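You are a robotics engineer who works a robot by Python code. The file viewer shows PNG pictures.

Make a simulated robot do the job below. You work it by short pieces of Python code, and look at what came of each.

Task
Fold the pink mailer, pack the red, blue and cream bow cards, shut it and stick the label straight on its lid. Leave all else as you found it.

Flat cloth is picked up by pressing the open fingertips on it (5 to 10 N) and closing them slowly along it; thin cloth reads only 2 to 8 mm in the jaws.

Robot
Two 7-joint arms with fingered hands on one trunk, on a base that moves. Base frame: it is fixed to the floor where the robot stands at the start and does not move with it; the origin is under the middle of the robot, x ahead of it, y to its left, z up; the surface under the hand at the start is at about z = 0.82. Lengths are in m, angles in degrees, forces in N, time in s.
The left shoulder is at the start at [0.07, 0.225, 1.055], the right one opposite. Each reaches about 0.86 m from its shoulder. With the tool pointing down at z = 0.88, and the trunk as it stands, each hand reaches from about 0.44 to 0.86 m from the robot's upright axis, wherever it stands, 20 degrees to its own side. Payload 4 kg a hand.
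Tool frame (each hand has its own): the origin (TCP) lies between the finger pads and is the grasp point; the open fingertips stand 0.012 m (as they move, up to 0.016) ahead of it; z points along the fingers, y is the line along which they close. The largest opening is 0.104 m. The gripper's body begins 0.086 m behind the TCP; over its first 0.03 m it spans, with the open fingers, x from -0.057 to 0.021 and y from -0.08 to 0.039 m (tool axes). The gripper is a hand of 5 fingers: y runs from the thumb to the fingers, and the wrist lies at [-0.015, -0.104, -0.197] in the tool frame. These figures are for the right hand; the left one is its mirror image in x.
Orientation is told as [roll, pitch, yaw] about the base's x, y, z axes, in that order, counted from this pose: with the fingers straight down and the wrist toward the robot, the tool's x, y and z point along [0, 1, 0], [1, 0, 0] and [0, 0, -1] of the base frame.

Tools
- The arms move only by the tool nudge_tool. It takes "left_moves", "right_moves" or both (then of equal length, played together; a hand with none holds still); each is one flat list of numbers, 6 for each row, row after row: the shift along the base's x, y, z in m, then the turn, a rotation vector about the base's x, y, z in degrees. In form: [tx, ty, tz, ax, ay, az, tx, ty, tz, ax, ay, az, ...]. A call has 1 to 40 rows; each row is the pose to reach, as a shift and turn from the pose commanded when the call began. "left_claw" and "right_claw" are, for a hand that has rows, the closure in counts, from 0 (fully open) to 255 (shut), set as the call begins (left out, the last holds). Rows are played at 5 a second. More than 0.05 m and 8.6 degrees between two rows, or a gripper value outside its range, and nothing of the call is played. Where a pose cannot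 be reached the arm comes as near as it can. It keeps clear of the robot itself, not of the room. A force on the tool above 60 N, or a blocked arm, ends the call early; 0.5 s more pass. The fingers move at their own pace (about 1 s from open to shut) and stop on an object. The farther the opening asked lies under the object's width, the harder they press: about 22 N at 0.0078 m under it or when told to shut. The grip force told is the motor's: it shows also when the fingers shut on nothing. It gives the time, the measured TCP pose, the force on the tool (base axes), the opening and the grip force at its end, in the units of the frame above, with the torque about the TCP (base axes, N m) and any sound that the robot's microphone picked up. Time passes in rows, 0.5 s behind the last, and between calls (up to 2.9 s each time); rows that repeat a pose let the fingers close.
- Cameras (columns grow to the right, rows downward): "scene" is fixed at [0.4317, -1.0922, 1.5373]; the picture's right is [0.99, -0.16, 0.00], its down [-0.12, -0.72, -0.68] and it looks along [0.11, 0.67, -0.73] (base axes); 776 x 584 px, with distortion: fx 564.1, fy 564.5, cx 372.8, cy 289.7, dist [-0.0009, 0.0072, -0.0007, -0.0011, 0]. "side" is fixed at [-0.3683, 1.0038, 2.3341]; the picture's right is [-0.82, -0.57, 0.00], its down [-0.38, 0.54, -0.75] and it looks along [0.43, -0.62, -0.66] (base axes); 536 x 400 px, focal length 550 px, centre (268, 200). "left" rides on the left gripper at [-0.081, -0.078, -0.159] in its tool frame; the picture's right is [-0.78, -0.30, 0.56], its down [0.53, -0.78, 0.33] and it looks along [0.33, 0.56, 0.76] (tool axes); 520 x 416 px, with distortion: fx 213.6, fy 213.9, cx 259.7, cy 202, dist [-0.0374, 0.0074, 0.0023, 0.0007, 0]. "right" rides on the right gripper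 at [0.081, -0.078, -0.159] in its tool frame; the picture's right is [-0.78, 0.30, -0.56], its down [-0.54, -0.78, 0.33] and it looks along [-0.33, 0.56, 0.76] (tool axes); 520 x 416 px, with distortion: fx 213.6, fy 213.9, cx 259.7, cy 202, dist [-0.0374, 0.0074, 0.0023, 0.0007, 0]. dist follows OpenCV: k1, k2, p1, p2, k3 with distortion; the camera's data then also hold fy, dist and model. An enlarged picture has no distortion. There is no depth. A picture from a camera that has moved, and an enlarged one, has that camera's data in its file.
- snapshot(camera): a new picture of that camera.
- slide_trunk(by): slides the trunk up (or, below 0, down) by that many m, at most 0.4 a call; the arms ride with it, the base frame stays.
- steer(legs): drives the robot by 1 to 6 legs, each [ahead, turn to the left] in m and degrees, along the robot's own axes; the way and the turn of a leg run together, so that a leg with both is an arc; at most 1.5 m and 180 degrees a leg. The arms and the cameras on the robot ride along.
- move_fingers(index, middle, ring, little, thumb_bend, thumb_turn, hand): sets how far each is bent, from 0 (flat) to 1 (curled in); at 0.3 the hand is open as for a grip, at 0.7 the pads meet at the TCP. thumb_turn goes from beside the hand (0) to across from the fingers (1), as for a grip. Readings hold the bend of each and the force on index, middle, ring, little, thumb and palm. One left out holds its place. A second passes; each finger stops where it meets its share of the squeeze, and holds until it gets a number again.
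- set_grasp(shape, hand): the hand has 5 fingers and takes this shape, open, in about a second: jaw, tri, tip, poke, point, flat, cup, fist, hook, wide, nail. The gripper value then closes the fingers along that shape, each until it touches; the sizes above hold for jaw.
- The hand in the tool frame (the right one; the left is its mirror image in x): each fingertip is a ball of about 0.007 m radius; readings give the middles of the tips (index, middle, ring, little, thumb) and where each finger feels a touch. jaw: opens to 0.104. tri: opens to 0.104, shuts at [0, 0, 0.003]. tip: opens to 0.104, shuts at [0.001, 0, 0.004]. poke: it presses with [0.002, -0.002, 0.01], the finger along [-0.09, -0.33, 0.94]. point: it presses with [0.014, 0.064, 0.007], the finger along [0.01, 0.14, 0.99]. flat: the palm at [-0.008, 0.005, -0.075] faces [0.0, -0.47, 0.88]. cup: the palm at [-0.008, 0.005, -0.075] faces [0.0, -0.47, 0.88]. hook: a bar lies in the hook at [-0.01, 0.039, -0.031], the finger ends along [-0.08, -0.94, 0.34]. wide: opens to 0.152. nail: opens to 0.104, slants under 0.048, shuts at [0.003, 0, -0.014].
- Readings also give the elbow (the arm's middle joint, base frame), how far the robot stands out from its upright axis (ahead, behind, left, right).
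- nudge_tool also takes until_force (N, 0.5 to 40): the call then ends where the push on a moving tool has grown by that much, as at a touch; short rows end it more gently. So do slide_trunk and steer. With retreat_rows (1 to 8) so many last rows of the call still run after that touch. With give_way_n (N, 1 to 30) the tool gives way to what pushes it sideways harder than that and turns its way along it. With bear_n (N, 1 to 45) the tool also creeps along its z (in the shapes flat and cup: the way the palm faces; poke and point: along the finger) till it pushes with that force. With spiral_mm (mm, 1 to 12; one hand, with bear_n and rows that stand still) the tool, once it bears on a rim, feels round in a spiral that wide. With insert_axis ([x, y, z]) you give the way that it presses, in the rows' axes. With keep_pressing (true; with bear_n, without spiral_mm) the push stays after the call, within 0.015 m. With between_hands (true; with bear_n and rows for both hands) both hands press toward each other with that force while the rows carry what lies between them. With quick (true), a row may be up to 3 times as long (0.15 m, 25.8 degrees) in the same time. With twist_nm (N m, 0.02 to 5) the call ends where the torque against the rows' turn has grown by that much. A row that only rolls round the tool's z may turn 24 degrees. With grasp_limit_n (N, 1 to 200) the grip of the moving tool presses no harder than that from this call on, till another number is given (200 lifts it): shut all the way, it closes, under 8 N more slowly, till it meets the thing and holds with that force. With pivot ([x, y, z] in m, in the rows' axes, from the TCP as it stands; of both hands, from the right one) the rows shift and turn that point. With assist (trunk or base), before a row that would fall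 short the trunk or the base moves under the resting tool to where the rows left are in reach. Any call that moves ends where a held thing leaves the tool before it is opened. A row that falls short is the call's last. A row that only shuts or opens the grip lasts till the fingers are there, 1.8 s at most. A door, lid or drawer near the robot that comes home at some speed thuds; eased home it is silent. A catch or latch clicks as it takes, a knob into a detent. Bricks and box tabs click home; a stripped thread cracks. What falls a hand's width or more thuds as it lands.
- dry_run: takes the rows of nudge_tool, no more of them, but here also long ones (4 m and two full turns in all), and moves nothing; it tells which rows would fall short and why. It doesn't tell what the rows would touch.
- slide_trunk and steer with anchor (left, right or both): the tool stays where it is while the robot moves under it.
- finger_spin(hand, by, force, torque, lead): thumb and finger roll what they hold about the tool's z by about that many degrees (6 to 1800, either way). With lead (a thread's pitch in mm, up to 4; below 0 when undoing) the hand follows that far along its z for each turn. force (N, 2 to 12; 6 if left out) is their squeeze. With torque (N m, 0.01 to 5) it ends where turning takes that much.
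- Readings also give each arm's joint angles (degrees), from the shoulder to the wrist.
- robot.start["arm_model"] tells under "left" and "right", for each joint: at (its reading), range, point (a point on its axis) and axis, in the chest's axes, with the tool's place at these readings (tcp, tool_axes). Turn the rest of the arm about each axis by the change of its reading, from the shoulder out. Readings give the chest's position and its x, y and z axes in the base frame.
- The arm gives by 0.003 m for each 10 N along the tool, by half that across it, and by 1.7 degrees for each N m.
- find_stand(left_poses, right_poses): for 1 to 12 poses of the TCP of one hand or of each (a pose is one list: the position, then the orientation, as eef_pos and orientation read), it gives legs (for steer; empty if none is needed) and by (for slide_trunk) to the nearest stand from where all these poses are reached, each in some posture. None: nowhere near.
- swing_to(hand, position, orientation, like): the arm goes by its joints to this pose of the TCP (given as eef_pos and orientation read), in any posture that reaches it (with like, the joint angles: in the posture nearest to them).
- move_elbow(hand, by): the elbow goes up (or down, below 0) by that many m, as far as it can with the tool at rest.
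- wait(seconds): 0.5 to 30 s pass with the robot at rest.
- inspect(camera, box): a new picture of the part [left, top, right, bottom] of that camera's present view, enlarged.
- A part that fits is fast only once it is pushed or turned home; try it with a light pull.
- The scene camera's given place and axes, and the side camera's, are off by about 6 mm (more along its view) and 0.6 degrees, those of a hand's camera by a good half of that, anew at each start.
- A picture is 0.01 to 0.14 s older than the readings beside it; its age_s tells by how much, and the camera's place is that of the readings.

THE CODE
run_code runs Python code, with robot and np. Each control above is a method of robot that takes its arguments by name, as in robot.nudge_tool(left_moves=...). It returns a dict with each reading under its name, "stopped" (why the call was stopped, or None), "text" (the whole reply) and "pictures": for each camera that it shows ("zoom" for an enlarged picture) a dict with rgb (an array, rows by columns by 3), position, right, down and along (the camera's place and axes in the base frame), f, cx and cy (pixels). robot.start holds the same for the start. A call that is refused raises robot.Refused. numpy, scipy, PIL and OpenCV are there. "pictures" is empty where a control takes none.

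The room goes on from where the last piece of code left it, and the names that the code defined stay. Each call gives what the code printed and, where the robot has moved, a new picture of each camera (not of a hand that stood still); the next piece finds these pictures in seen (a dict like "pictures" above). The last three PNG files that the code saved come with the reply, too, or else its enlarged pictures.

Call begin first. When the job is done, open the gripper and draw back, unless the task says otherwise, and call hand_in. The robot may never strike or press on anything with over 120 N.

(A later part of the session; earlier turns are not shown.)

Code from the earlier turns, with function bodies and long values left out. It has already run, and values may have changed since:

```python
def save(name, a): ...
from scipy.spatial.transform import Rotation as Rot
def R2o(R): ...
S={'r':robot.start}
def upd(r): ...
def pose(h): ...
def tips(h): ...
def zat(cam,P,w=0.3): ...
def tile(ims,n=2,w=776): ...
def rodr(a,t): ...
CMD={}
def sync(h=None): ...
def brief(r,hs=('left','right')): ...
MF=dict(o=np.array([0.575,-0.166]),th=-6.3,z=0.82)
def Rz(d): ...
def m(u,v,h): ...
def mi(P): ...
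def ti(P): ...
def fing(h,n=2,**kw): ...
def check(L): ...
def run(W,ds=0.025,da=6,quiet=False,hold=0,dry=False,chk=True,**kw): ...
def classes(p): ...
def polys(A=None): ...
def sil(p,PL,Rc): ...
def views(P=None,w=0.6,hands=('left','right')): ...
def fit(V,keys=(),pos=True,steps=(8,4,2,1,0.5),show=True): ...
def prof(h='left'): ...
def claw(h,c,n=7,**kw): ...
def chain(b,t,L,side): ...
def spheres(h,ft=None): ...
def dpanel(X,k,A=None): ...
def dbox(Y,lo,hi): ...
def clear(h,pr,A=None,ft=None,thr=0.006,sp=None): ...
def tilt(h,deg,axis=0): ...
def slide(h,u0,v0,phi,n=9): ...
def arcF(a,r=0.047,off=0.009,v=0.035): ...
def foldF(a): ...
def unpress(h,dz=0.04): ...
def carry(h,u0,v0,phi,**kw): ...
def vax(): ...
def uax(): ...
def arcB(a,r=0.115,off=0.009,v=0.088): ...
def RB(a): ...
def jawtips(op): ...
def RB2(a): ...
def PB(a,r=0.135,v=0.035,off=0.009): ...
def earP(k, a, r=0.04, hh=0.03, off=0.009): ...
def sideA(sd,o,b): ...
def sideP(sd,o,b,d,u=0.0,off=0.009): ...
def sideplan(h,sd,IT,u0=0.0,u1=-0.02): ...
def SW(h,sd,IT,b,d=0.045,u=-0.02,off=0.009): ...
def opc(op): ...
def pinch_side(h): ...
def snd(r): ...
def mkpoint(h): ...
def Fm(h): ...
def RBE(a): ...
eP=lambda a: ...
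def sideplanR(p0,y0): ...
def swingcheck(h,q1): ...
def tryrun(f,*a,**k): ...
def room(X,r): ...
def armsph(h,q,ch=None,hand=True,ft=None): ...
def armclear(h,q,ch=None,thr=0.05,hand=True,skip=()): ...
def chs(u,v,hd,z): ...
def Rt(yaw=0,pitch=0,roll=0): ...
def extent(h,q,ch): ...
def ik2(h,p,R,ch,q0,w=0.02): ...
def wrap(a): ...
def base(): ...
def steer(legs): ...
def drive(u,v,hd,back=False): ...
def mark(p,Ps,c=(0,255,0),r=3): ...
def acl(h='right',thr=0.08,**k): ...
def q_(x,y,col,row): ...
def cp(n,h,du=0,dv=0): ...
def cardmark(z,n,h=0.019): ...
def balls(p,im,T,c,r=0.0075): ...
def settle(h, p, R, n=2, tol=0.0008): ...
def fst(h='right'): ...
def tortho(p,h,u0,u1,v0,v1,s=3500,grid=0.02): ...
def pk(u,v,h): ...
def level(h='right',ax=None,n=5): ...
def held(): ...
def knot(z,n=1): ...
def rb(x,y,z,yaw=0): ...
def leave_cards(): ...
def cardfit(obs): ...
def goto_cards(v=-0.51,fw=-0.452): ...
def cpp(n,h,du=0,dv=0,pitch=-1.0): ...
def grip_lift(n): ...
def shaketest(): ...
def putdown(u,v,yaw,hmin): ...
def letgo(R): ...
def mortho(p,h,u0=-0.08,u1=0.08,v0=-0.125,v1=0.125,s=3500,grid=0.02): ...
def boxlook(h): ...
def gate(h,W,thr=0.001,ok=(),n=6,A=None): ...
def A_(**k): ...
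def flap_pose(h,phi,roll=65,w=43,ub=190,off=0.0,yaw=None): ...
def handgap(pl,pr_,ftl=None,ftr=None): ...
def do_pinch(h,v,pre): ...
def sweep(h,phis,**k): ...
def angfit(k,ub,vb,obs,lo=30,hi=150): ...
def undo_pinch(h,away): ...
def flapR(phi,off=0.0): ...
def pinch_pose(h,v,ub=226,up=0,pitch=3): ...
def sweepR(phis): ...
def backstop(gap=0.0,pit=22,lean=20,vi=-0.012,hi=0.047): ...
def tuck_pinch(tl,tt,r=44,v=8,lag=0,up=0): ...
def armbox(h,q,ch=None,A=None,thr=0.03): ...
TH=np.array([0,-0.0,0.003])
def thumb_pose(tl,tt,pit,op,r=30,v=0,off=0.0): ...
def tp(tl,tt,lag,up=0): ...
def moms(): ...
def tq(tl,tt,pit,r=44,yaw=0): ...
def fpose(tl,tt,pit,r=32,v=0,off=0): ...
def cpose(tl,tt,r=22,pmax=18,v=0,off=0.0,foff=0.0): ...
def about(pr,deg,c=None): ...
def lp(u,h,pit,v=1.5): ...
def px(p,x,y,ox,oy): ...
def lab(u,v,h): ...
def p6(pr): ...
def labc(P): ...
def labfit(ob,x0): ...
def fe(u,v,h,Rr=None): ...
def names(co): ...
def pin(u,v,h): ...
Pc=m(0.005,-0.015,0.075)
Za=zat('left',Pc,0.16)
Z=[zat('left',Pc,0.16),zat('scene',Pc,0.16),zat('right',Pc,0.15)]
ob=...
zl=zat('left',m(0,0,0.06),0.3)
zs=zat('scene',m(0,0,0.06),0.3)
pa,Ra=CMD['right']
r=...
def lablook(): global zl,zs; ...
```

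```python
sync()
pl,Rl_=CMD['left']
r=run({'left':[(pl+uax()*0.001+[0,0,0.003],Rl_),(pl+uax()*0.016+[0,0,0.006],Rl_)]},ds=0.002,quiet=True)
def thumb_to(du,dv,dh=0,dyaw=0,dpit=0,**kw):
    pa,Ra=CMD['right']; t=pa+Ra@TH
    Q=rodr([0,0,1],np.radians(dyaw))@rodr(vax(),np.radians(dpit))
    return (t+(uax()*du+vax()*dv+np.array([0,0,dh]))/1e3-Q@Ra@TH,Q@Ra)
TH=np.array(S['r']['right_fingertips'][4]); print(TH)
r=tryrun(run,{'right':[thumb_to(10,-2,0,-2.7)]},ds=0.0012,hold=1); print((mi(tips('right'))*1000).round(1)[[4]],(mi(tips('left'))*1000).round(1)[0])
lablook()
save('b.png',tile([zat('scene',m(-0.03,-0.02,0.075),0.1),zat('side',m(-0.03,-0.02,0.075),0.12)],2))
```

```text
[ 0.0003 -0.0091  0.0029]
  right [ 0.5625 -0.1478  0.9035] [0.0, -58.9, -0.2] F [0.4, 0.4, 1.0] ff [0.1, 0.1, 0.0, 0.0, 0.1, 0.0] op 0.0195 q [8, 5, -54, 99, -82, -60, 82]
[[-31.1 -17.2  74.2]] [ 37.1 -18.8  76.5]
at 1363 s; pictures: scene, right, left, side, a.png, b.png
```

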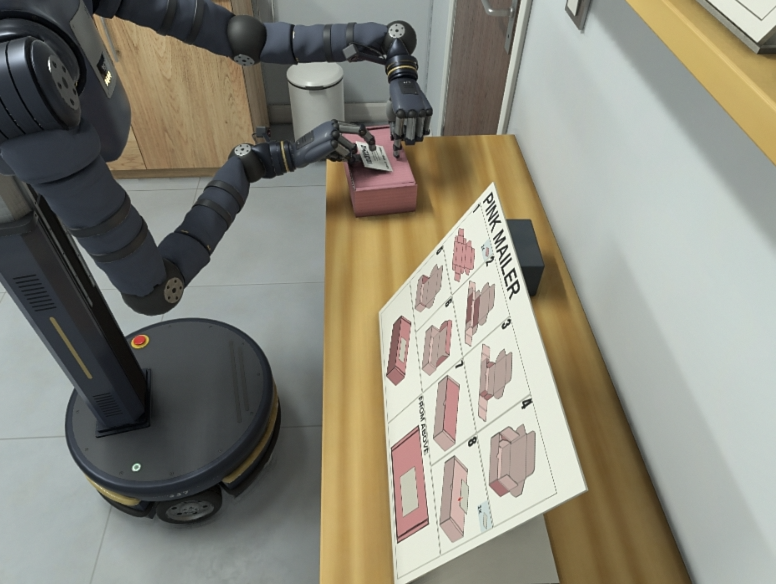

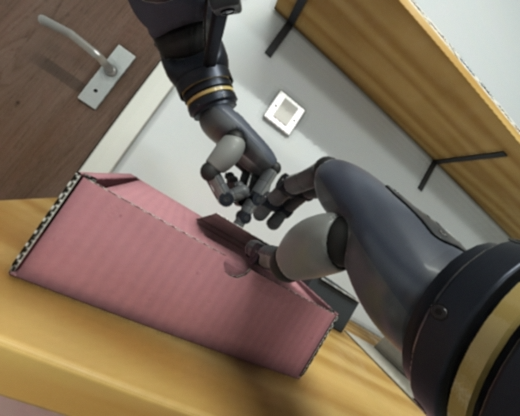

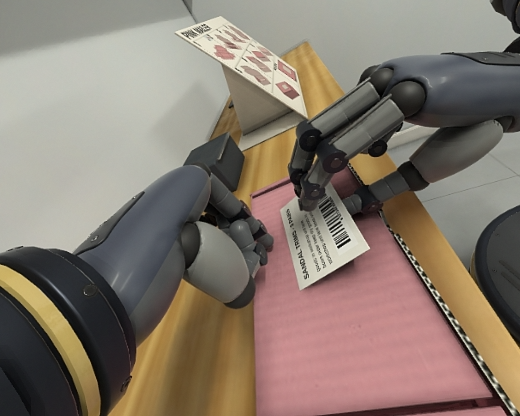

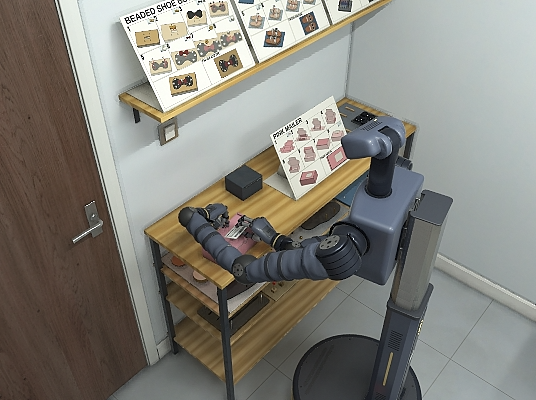

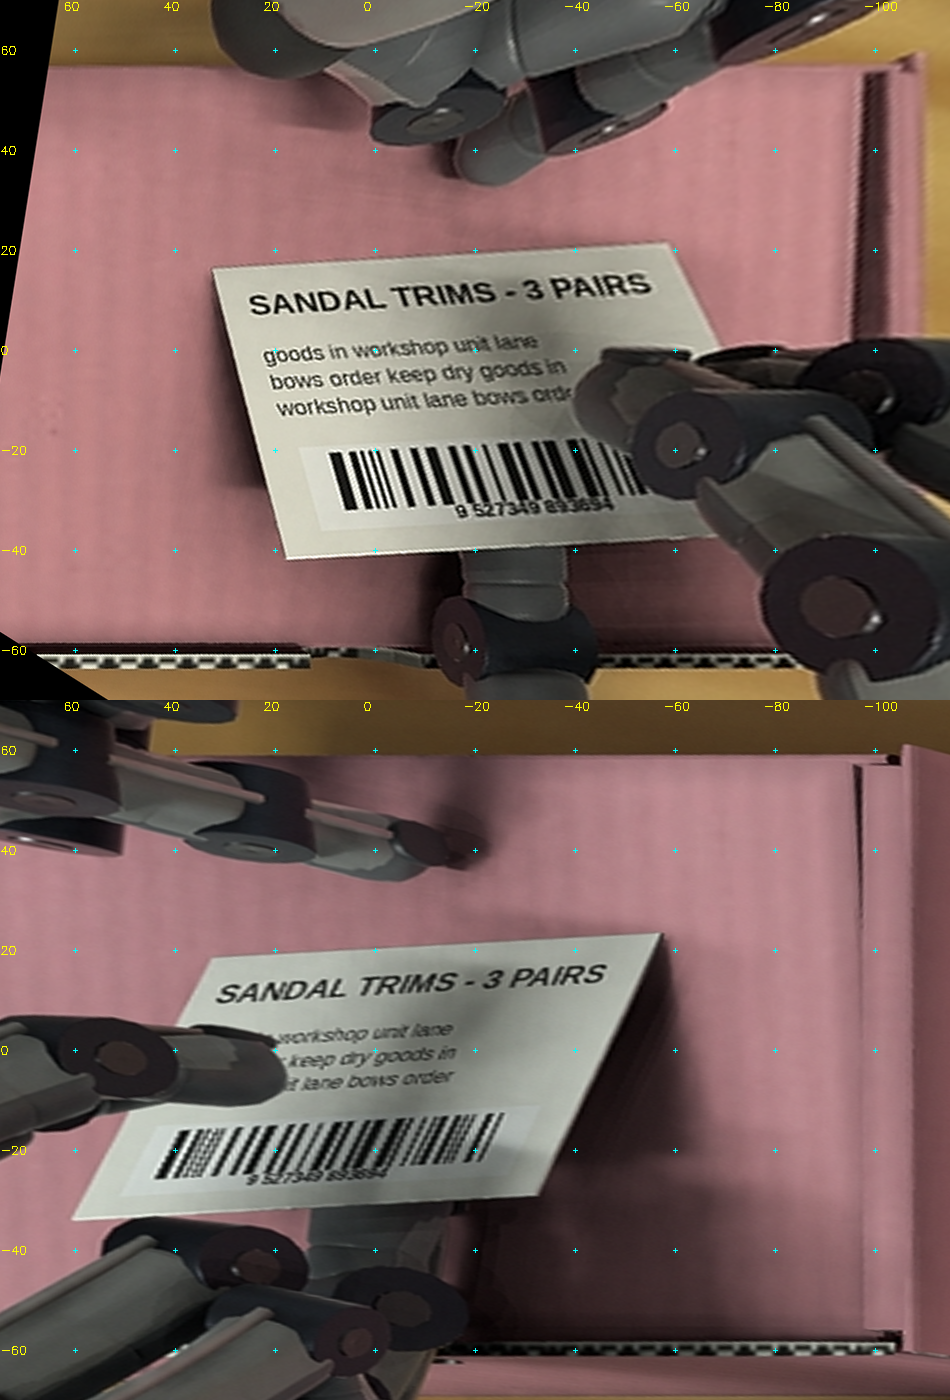

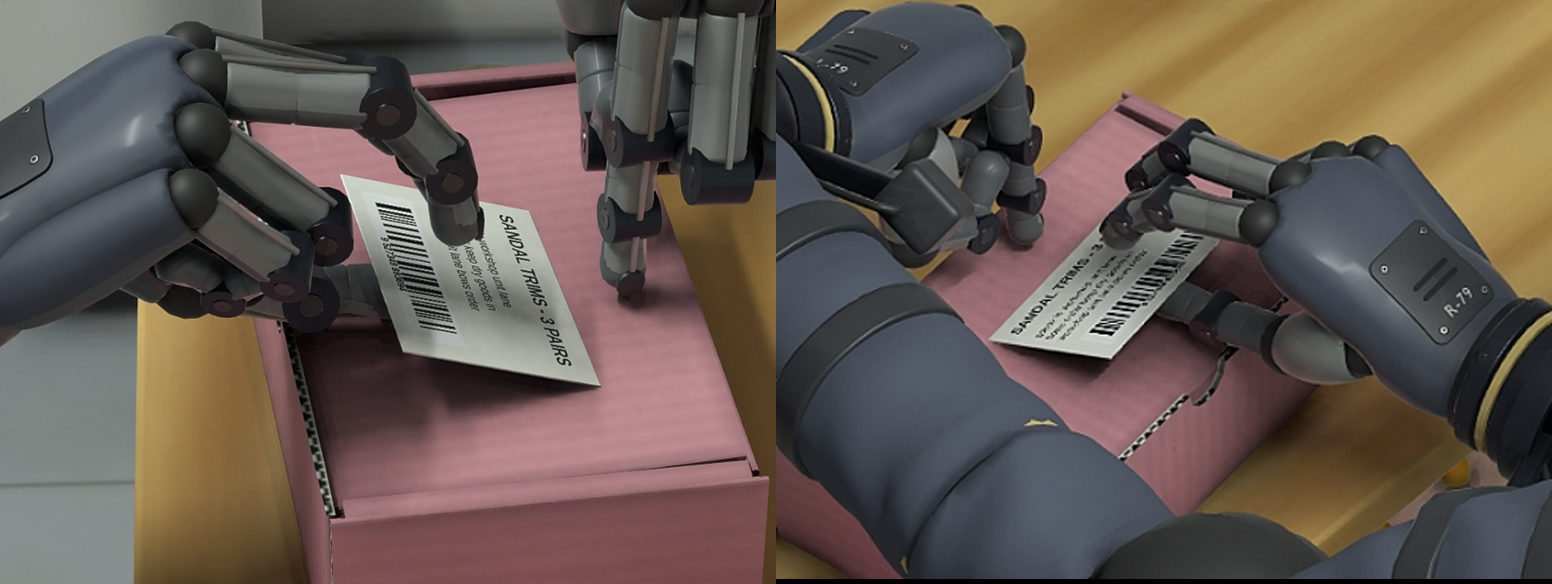

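```python
r=tryrun(run,{'right':[thumb_to(1.5,1.5,0,0)]},ds=0.001,quiet=True)
for b in (0.64,0.70,0.76):
    r=fing('right',n=1,index=b,middle=b); print(b,r['right_bend'],r['right_finger forces'],r.get('right_touch'),(mi(tips('right'))*1000).round(1)[[0,1,4]].tolist())
lablook()
save('b.png',tile([zat('scene',m(-0.03,-0.02,0.075),0.1),zat('side',m(-0.03,-0.02,0.075),0.12)],2))
```

```text
0.64 [0.63, 0.62, 1.0, 1.0, 0.69, 1.0] [0.0, 0.0, 0.1, 0.0, 0.1, 0.0] None [[-15.0, -12.6, 97.2], [-15.3, -29.4, 97.5], [-30.0, -18.6, 75.5]]
0.7 [0.68, 0.68, 1.0, 1.0, 0.68, 1.0] [0.0, 0.1, 0.0, 0.1, 0.0, 0.1] None [[-20.1, -13.3, 89.7], [-20.0, -30.1, 90.9], [-30.0, -18.6, 75.5]]
0.76 [0.71, 0.72, 1.0, 1.0, 0.68, 1.0] [0.3, 1.3, 0.0, 0.0, 1.4, 0.1] [None, [-0.0094, -0.0036, 0.0045], None, None, [-0.001, -0.0052, -0.0003]] [[-22.4, -12.3, 87.8], [-26.6, -29.5, 85.6], [-30.5, -19.3, 73.9]]
at 1368 s; pictures: scene, right, side, a.png, b.png
```

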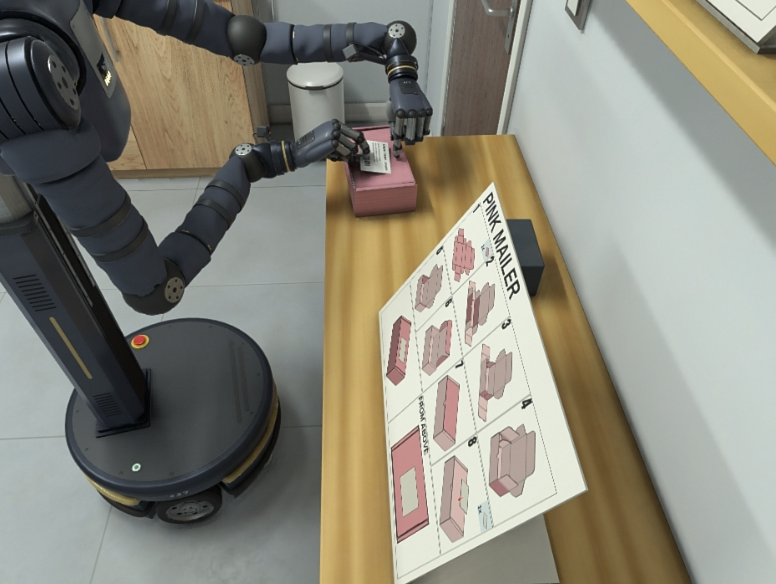

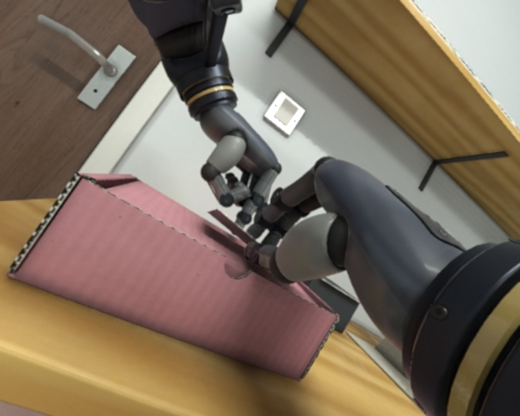

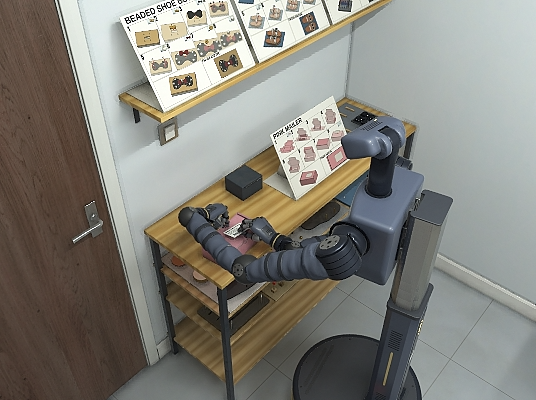

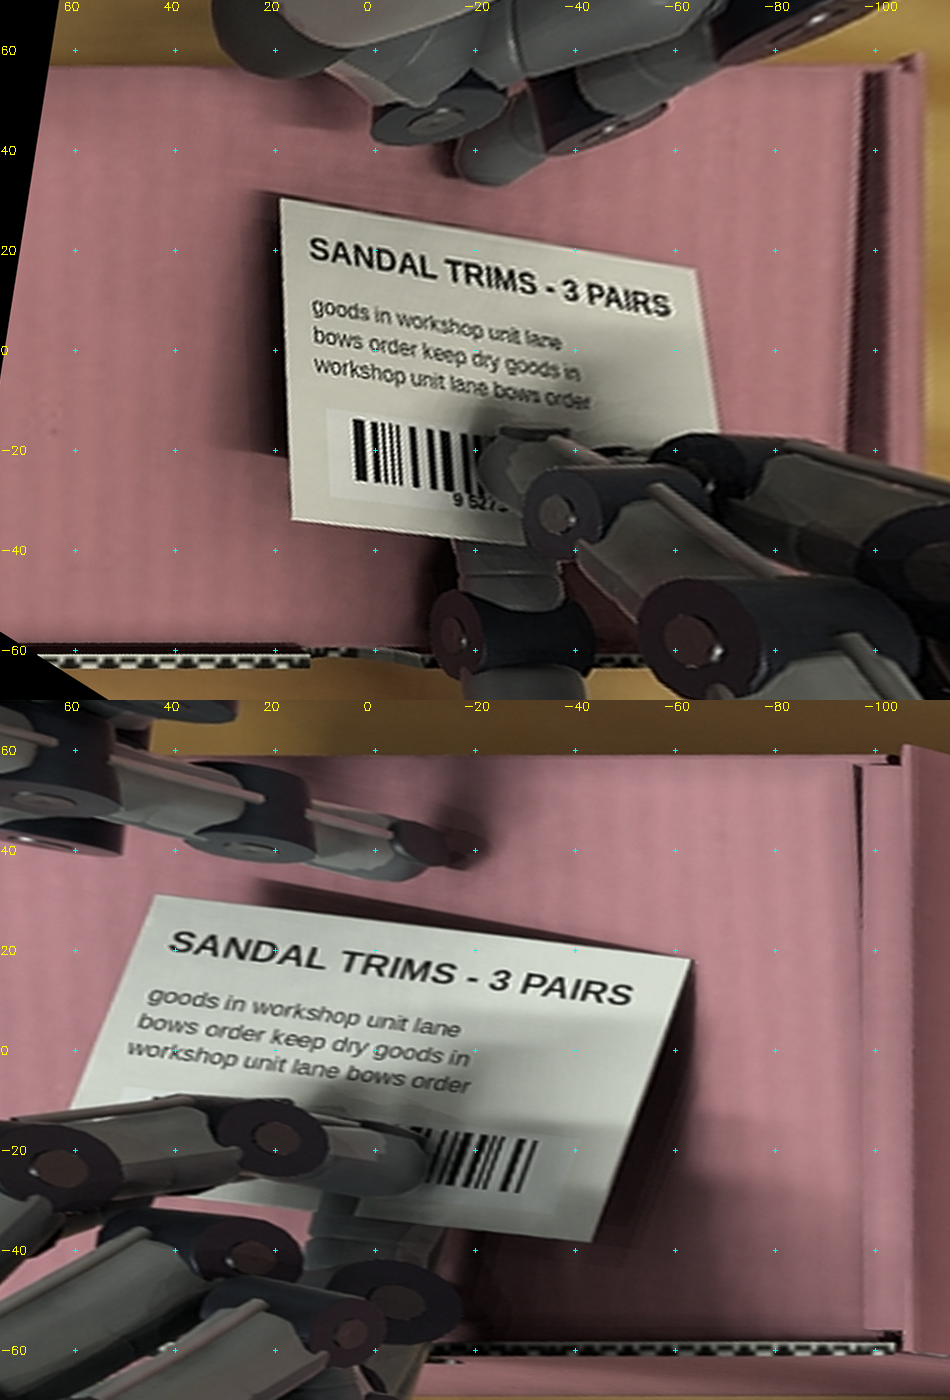

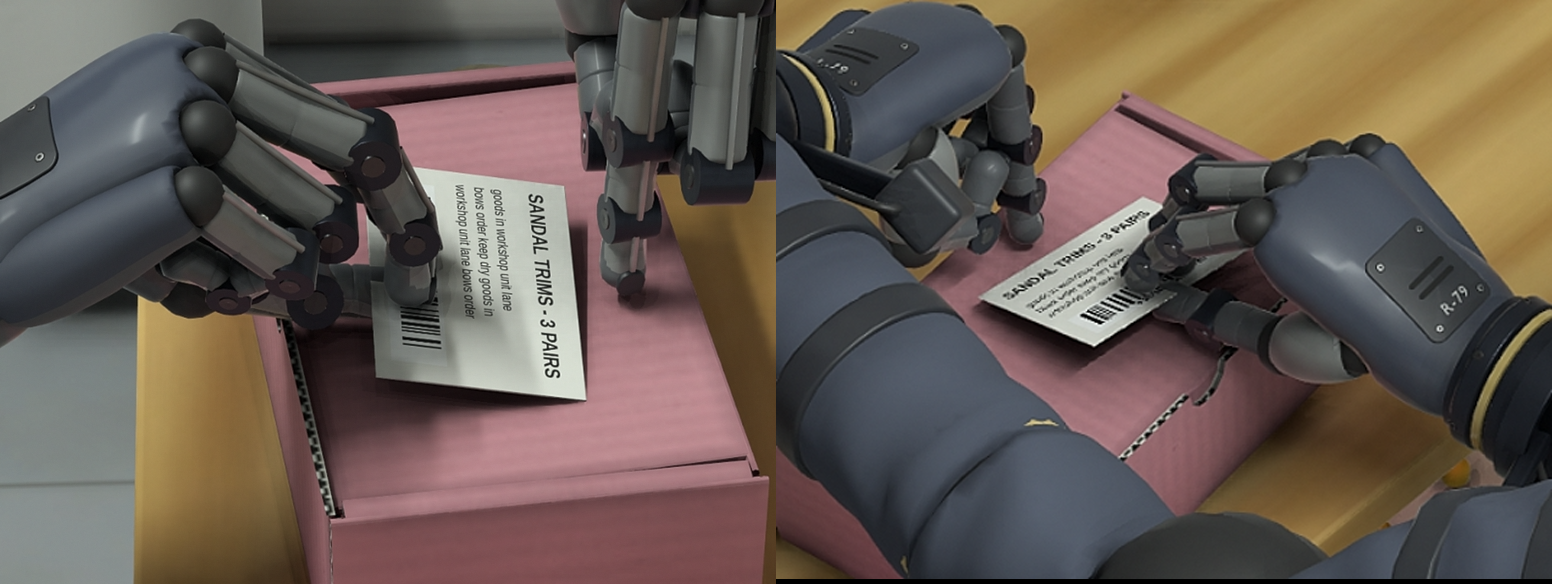

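```python
for bi,bm in ((0.80,0.76),(0.84,0.80)):
    r=fing('right',n=1,index=bi,middle=bm); print(r['right_bend'],r['right_finger forces'],r.get('right_touch'),(mi(tips('right'))*1000).round(1)[[0,1,4]].tolist())
    if min(r['right_finger forces'][:2])>1.2: break
lablook()
save('b.png',tile([zat('scene',m(-0.02,-0.02,0.075),0.12),zat('right',m(-0.02,-0.02,0.075),0.14)],2))
```

```text
[0.71, 0.73, 1.0, 1.0, 0.67, 1.0] [0.9, 1.1, 0.0, 0.1, 2.0, 0.0] [[0.007, -0.0029, 0.0038], [-0.0088, -0.0043, 0.0022], None, None, [0.0005, -0.0051, 0.0006]] [[-24.5, -13.0, 86.3], [-27.8, -29.5, 85.3], [-30.5, -19.5, 73.8]]
[0.72, 0.73, 1.0, 1.0, 0.67, 1.0] [0.5, 1.9, 0.0, 0.0, 2.1, 0.0] [[0.0075, -0.0036, 0.0035], [-0.0068, -0.0046, 0.0031], None, None, [0.0006, -0.0059, -0.0005]] [[-25.1, -12.7, 85.3], [-28.2, -28.0, 85.7], [-30.5, -19.4, 73.9]]
at 1370 s; pictures: scene, side, a.png, b.png
```

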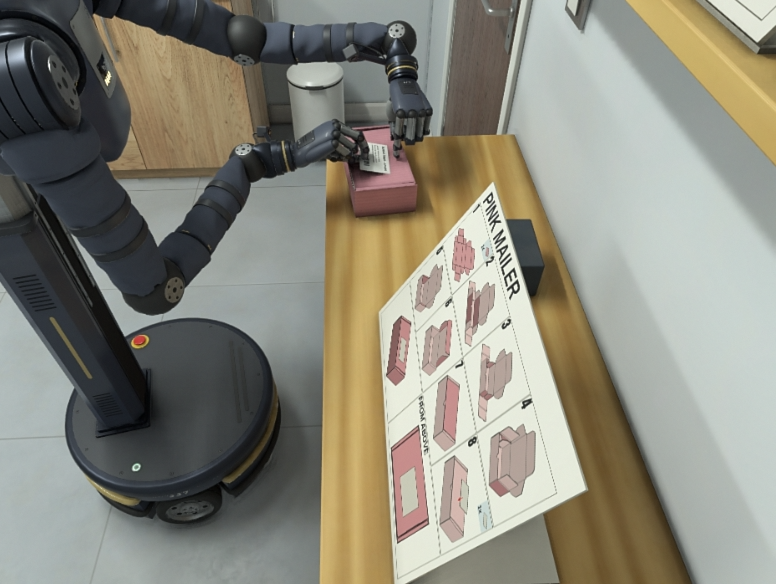

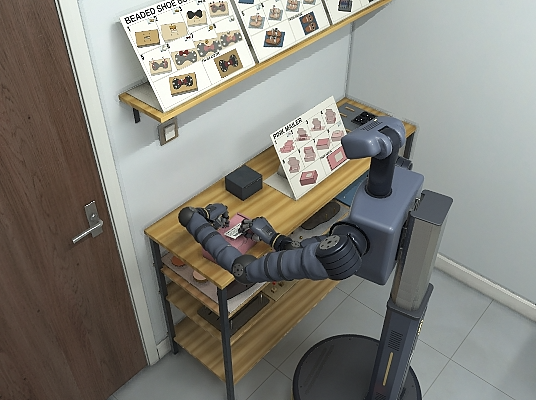

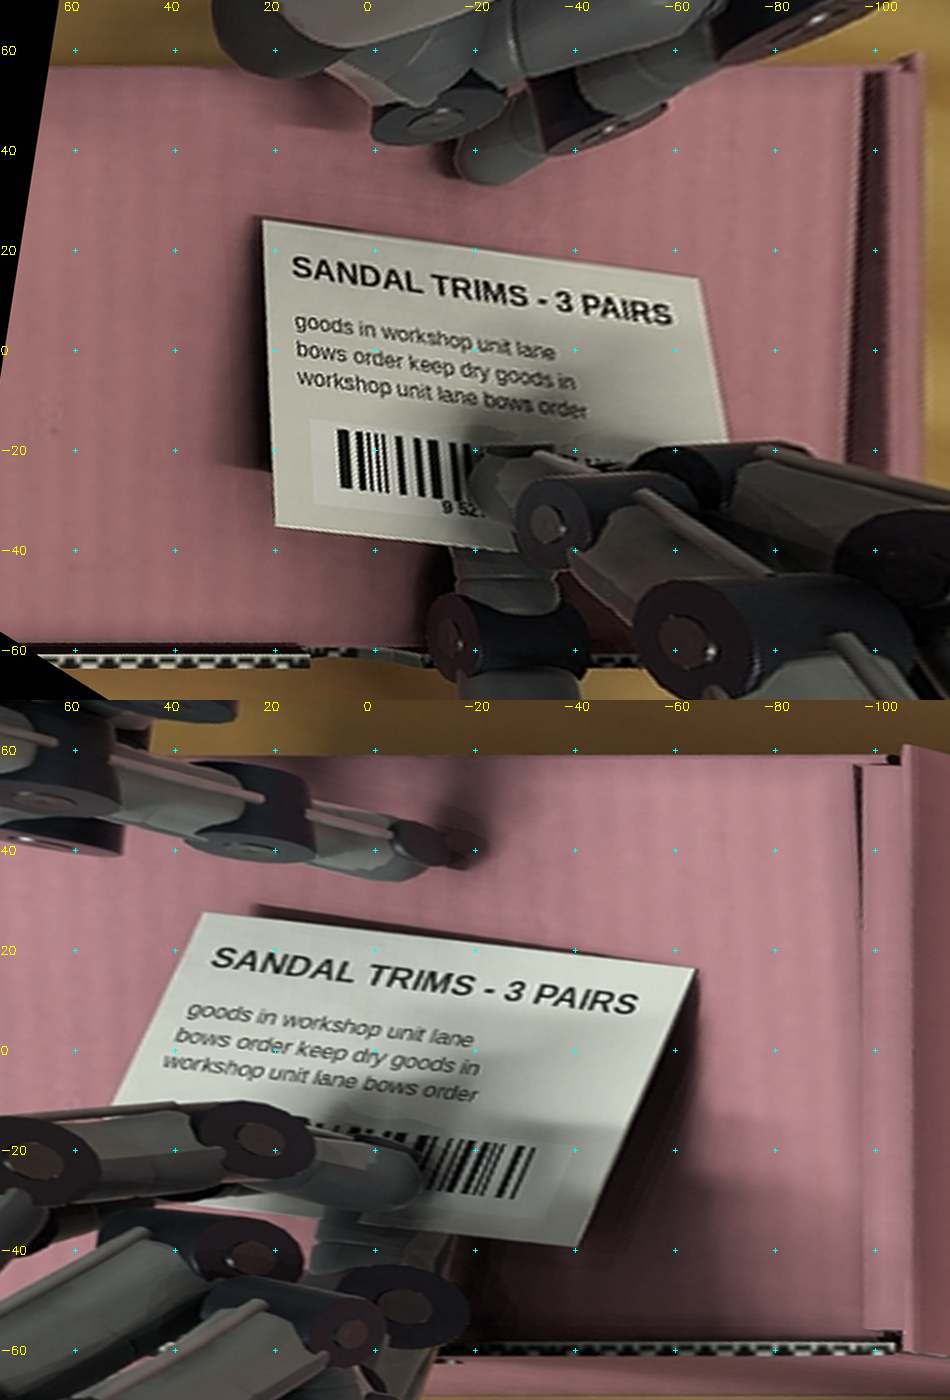

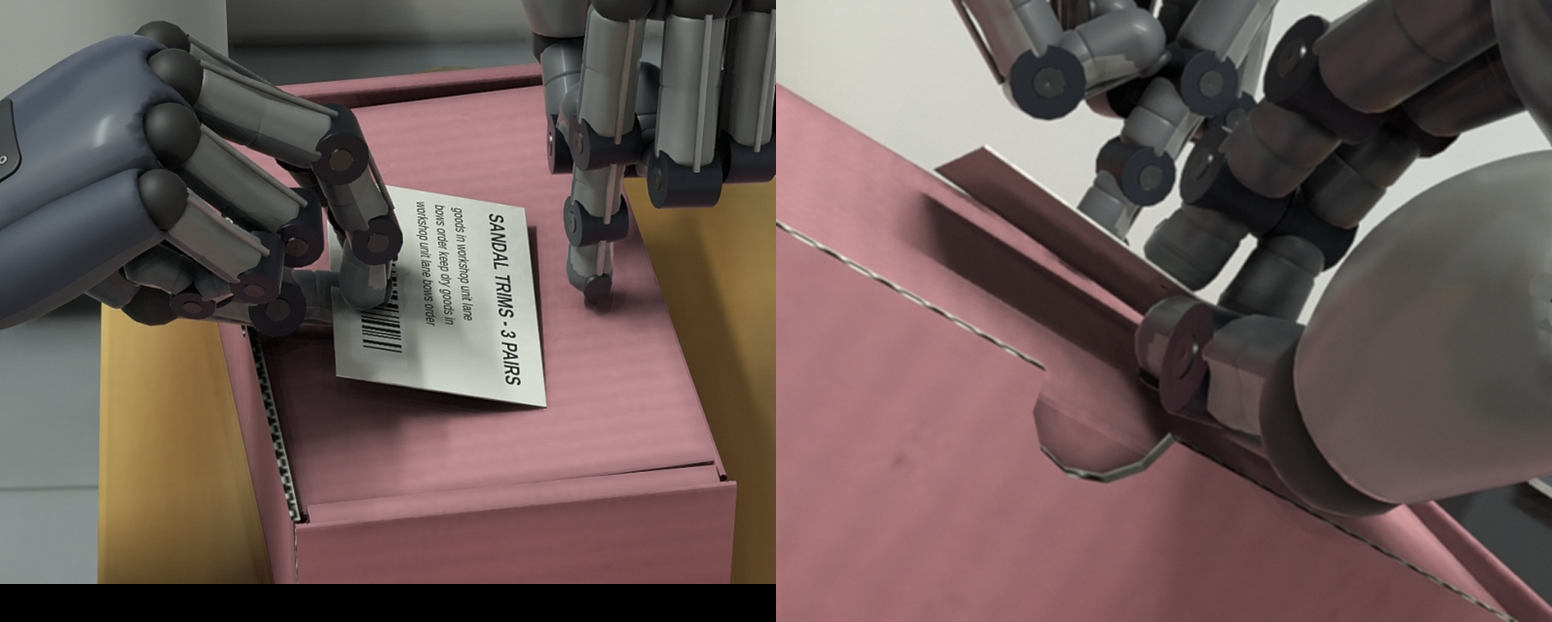

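```python
sync('right'); TH=np.array(S['r']['right_fingertips'][4])
r=tryrun(run,{'right':[thumb_to(0,0,4)]},ds=0.002,quiet=True)
w=thumb_to(8,-6.4,0,7.0); tt_=w[0]+w[1]@TH; Q=rodr(uax(),np.radians(-2.5)); w=(tt_-Q@w[1]@TH,Q@w[1])
print(handgap(pose('left'),w),clear('right',w,thr=0.01))
r=tryrun(run,{'right':[w]},ds=0.002,da=1.5,hold=1); print((mi(tips('right'))*1000).round(1)[[0,1,4]])
lablook()
save('b.png',tile([zat('scene',m(-0.02,-0.02,0.075),0.12),zat('right',m(-0.02,-0.02,0.075),0.14)],2))
```

```text
('ind2', 'ind2', 40) {'lid': ('thumb2', 6.1)}
  right [ 0.5717 -0.1543  0.9083] [-4.3, -59.0, 10.5] F [0.3, 0.6, -0.6] ff [0.8, 1.2, 0.0, 0.0, 2.0, 0.0] op 0.0001 q [10, 11, -53, 102, -76, -53, 80]
[[-17.8 -17.8  89.2]
 [-19.4 -34.5  88.3]
 [-22.3 -25.3  77.4]]
at 1372 s; pictures: scene, right, side, a.png, b.png
```

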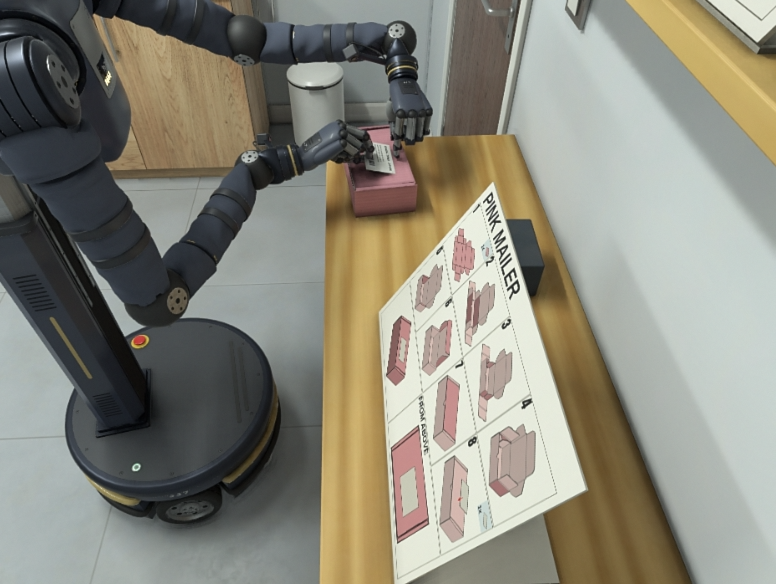

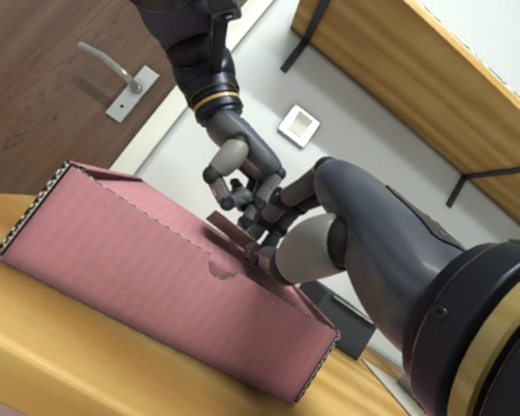

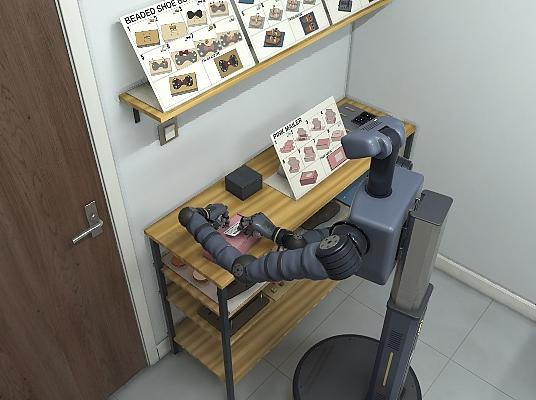

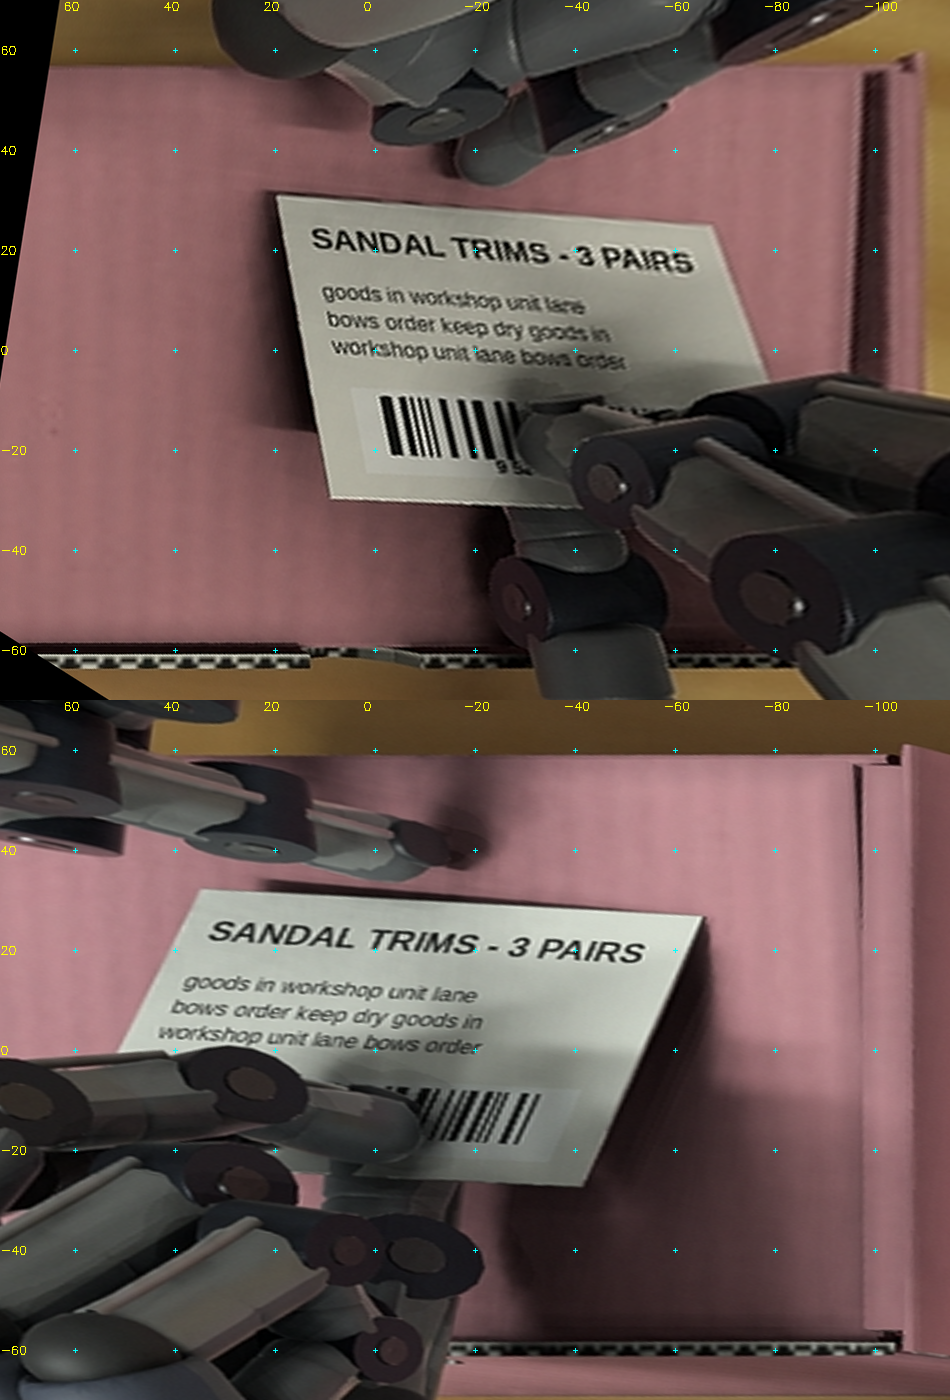

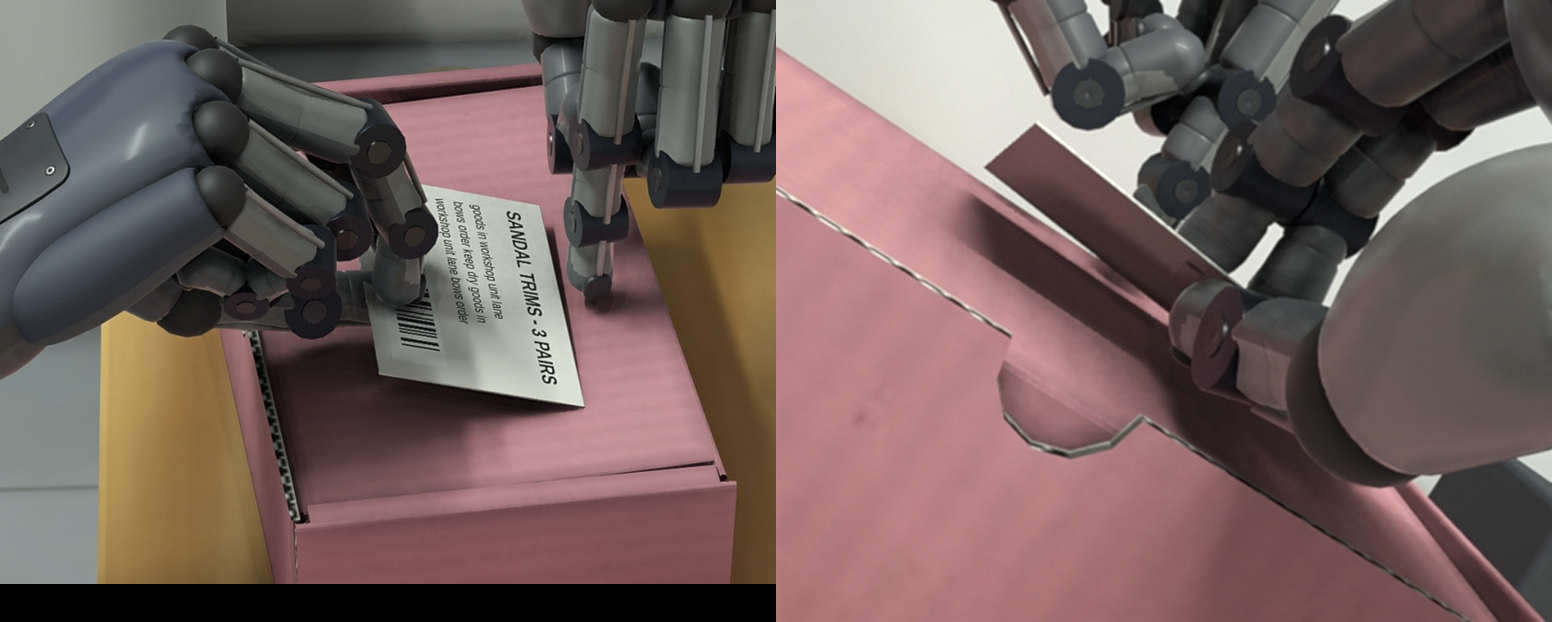

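```python
r=tryrun(run,{'right':[thumb_to(-2,0,9)]},ds=0.002,hold=2)
Pq=m(0.0,-0.02,0.08)
Z=[zat('right',Pq,0.15),zat('side',Pq,0.15),zat('left',Pq,0.15),zat('scene',Pq,0.14)]
save('b.png',tile(Z,2)); print(r.get('right_touch'))
```

```text
right [ 0.5676 -0.1542  0.9173] [-4.2, -59.0, 10.4] F [-0.13, 0.2, -0.11] ff [0.8, 1.1, 0.0, 0.1, 1.9, 0.0] op 0.0001 q [9, 10, -53, 104, -75, -53, 78]
[[0.0072, -0.0035, 0.0033], [-0.0083, -0.0075, 0.0008], None, None, [-0.001, -0.0065, 0.0006]]
at 1374 s; pictures: scene, right, side, b.png
```

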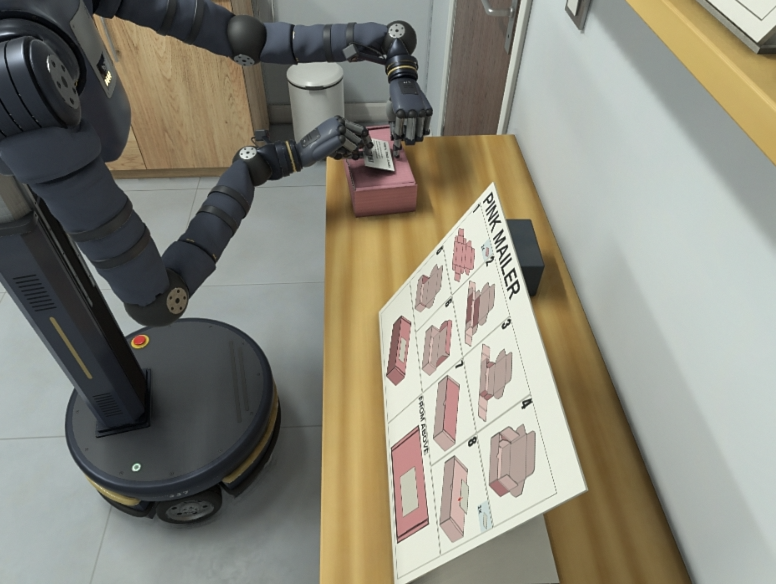

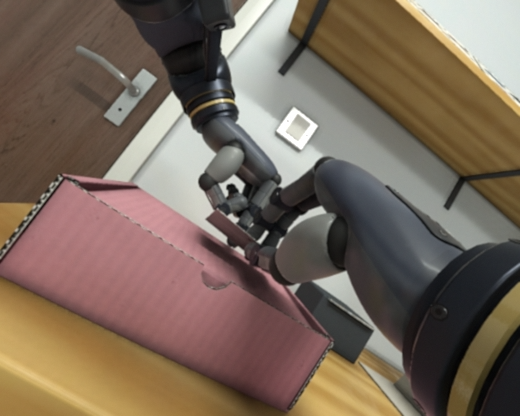

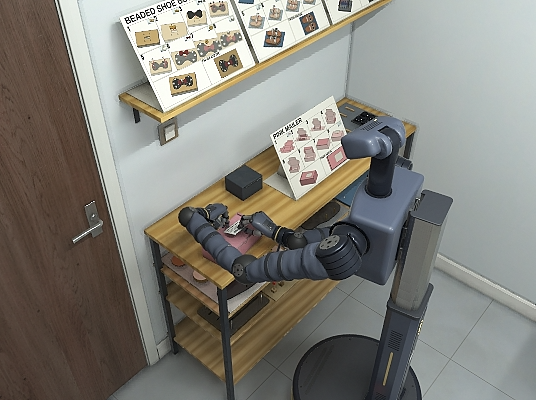

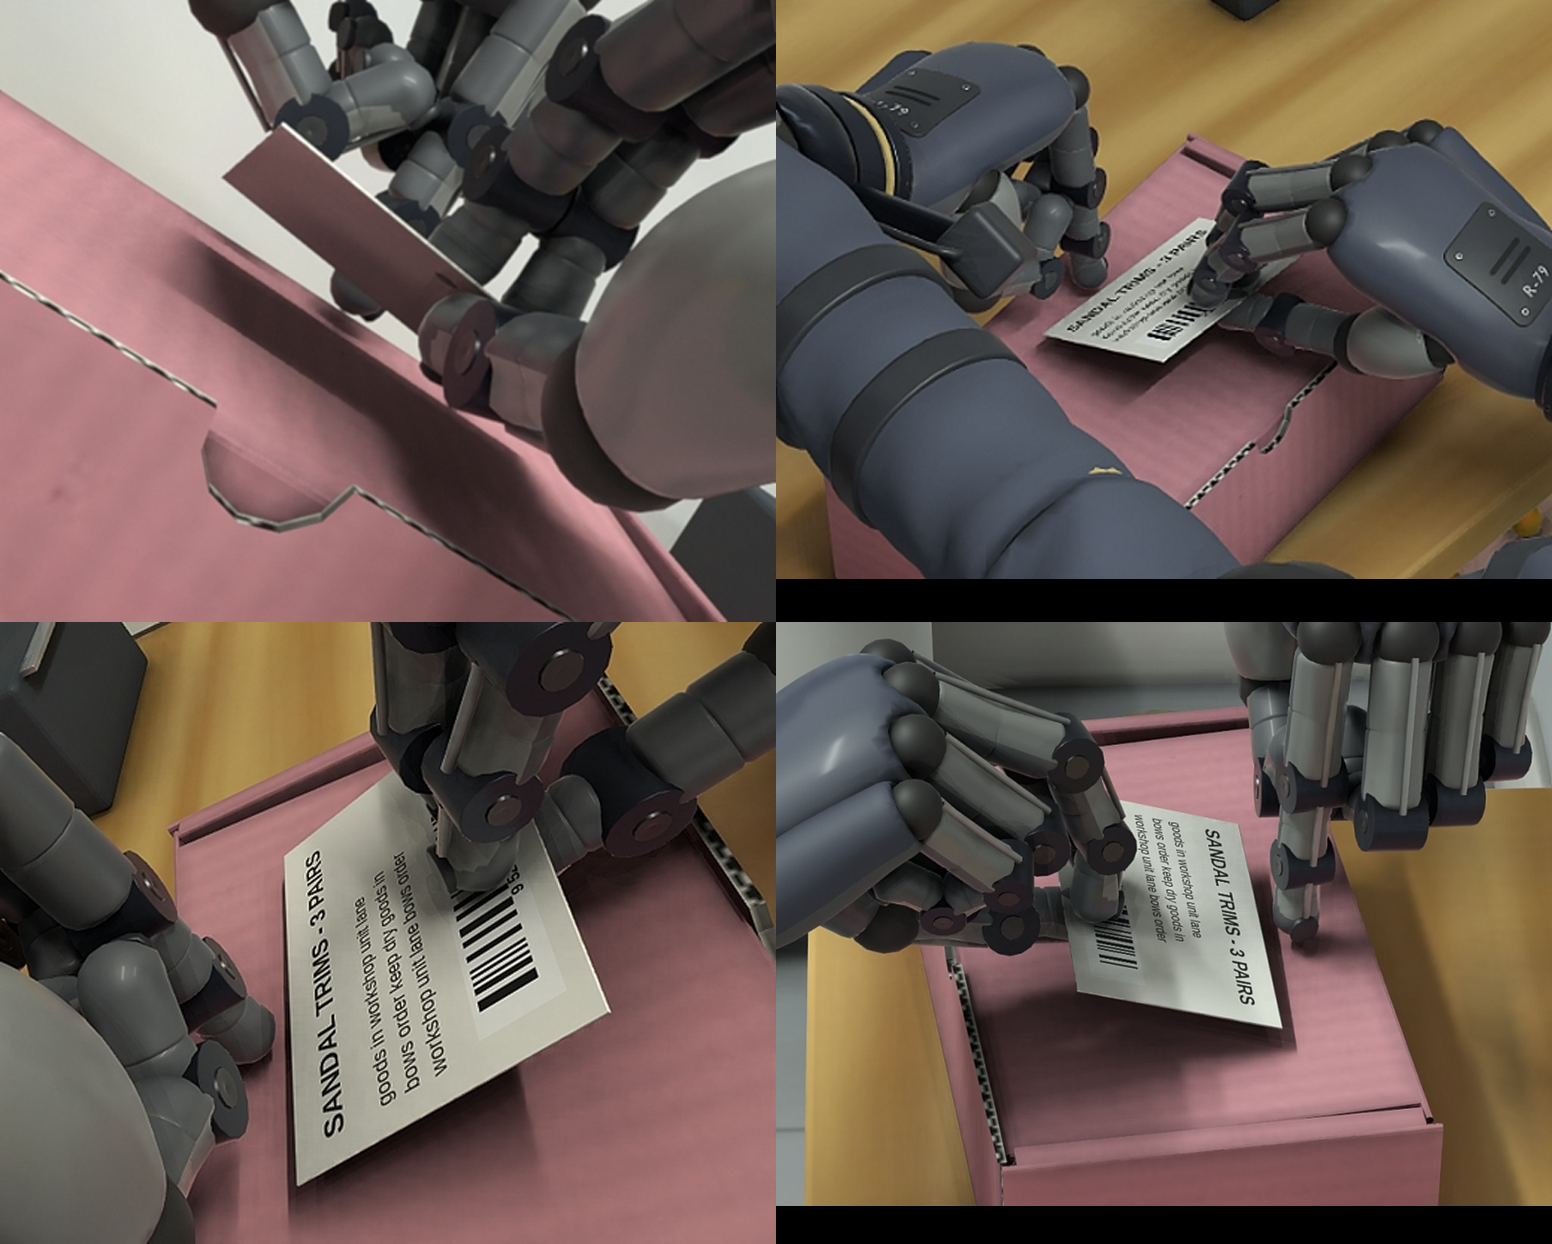

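```python
ob=[('BL',px(Z[1],1044,336,776,0)),('BR',px(Z[1],1201,218,776,0)),('FL',px(Z[1],1163,362,776,0)),
('BL',px(Z[2],296,1186,0,622)),('BR',px(Z[2],284,855,0,622)),('FL',px(Z[2],611,1012,0,622)),('BL',px(Z[3],1240,823,776,622)),('BR',px(Z[3],1282,1028,776,622)),('FR',px(Z[3],1077,992,776,622))]
cL,RL=labfit(ob,[0,-20,85,0,18,0])
ph,Rh=pose('right'); LH=(Rh.T@(cL-ph),Rh.T@RL)
def hand_for(u,v,h,tilt,yaw=0,roll=0):
    Rt_=Rz(MF['th'])@Rot.from_euler('ZYX',[yaw,tilt,roll],degrees=True).as_matrix(); c_=m(u/1e3,v/1e3,h/1e3)-Rt_@np.array([0.03,0,0])
    Rr=Rt_@LH[1].T; return (c_-Rr@LH[0],Rr)
tl=Rot.from_matrix(Rz(MF['th']).T@RL).as_euler('ZYX',degrees=True)[1]
w=hand_for(29.5,-19.3,68.5,tl); print(R2o(w[1]),clear('right',w,thr=0.012),(mi(w[0]+w[1]@TH)*1000).round(1))
sync(); pl,Rl_=CMD['left']
r=run({'left':[(pl+uax()*0.02+[0,0,0.03],Rl_)]},ds=0.01,quiet=True)
r=tryrun(run,{'right':[(w[0]+[0,0,0.004],w[1]),w]},ds=0.002,da=1.5,hold=1); print((mi(tips('right'))*1000).round(1)[[0,1,4]],(mi(pose('right')[0])-mi(w[0]))*1000)
lablook()
save('b.png',tile([zat('scene',m(-0.02,-0.02,0.075),0.12),zat('right',m(-0.02,-0.02,0.075),0.14)],2))
```

```text
centre [ -3.8 -21.5  84.8] yaw,pitch,roll [-0.7 17.6  5.2] res [0.8 1.2 1.3 1.7 1.3 1.9 1.7 0.9 0.9]
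{'BL': [26.6, 22.9, 79.6], 'BR': [23.1, -66.7, 71.8], 'FR': [-34.1, -66.0, 90.0], 'FL': [-30.6, 23.6, 97.7]}
[-13.2331 -57.6797  20.3554] {'lid': ('thumb2', 7.6)} [-21.6 -23.7  79.5]
  right [ 0.5745 -0.1518  0.9085] [-13.4, -57.5, 20.5] F [-0.3, -1.2, -0.5] ff [0.7, 1.1, 0.0, 0.1, 1.9, 0.0] op 0.0001 q [11, 12, -53, 103, -73, -50, 74]
[[-15.3 -15.2  88.9]
 [-17.8 -31.2  89.8]
 [-19.4 -23.9  77.7]] [ 2.1502 -0.1326 -1.7969]
at 1376 s; pictures: scene, right, left, side, a.png, b.png
```

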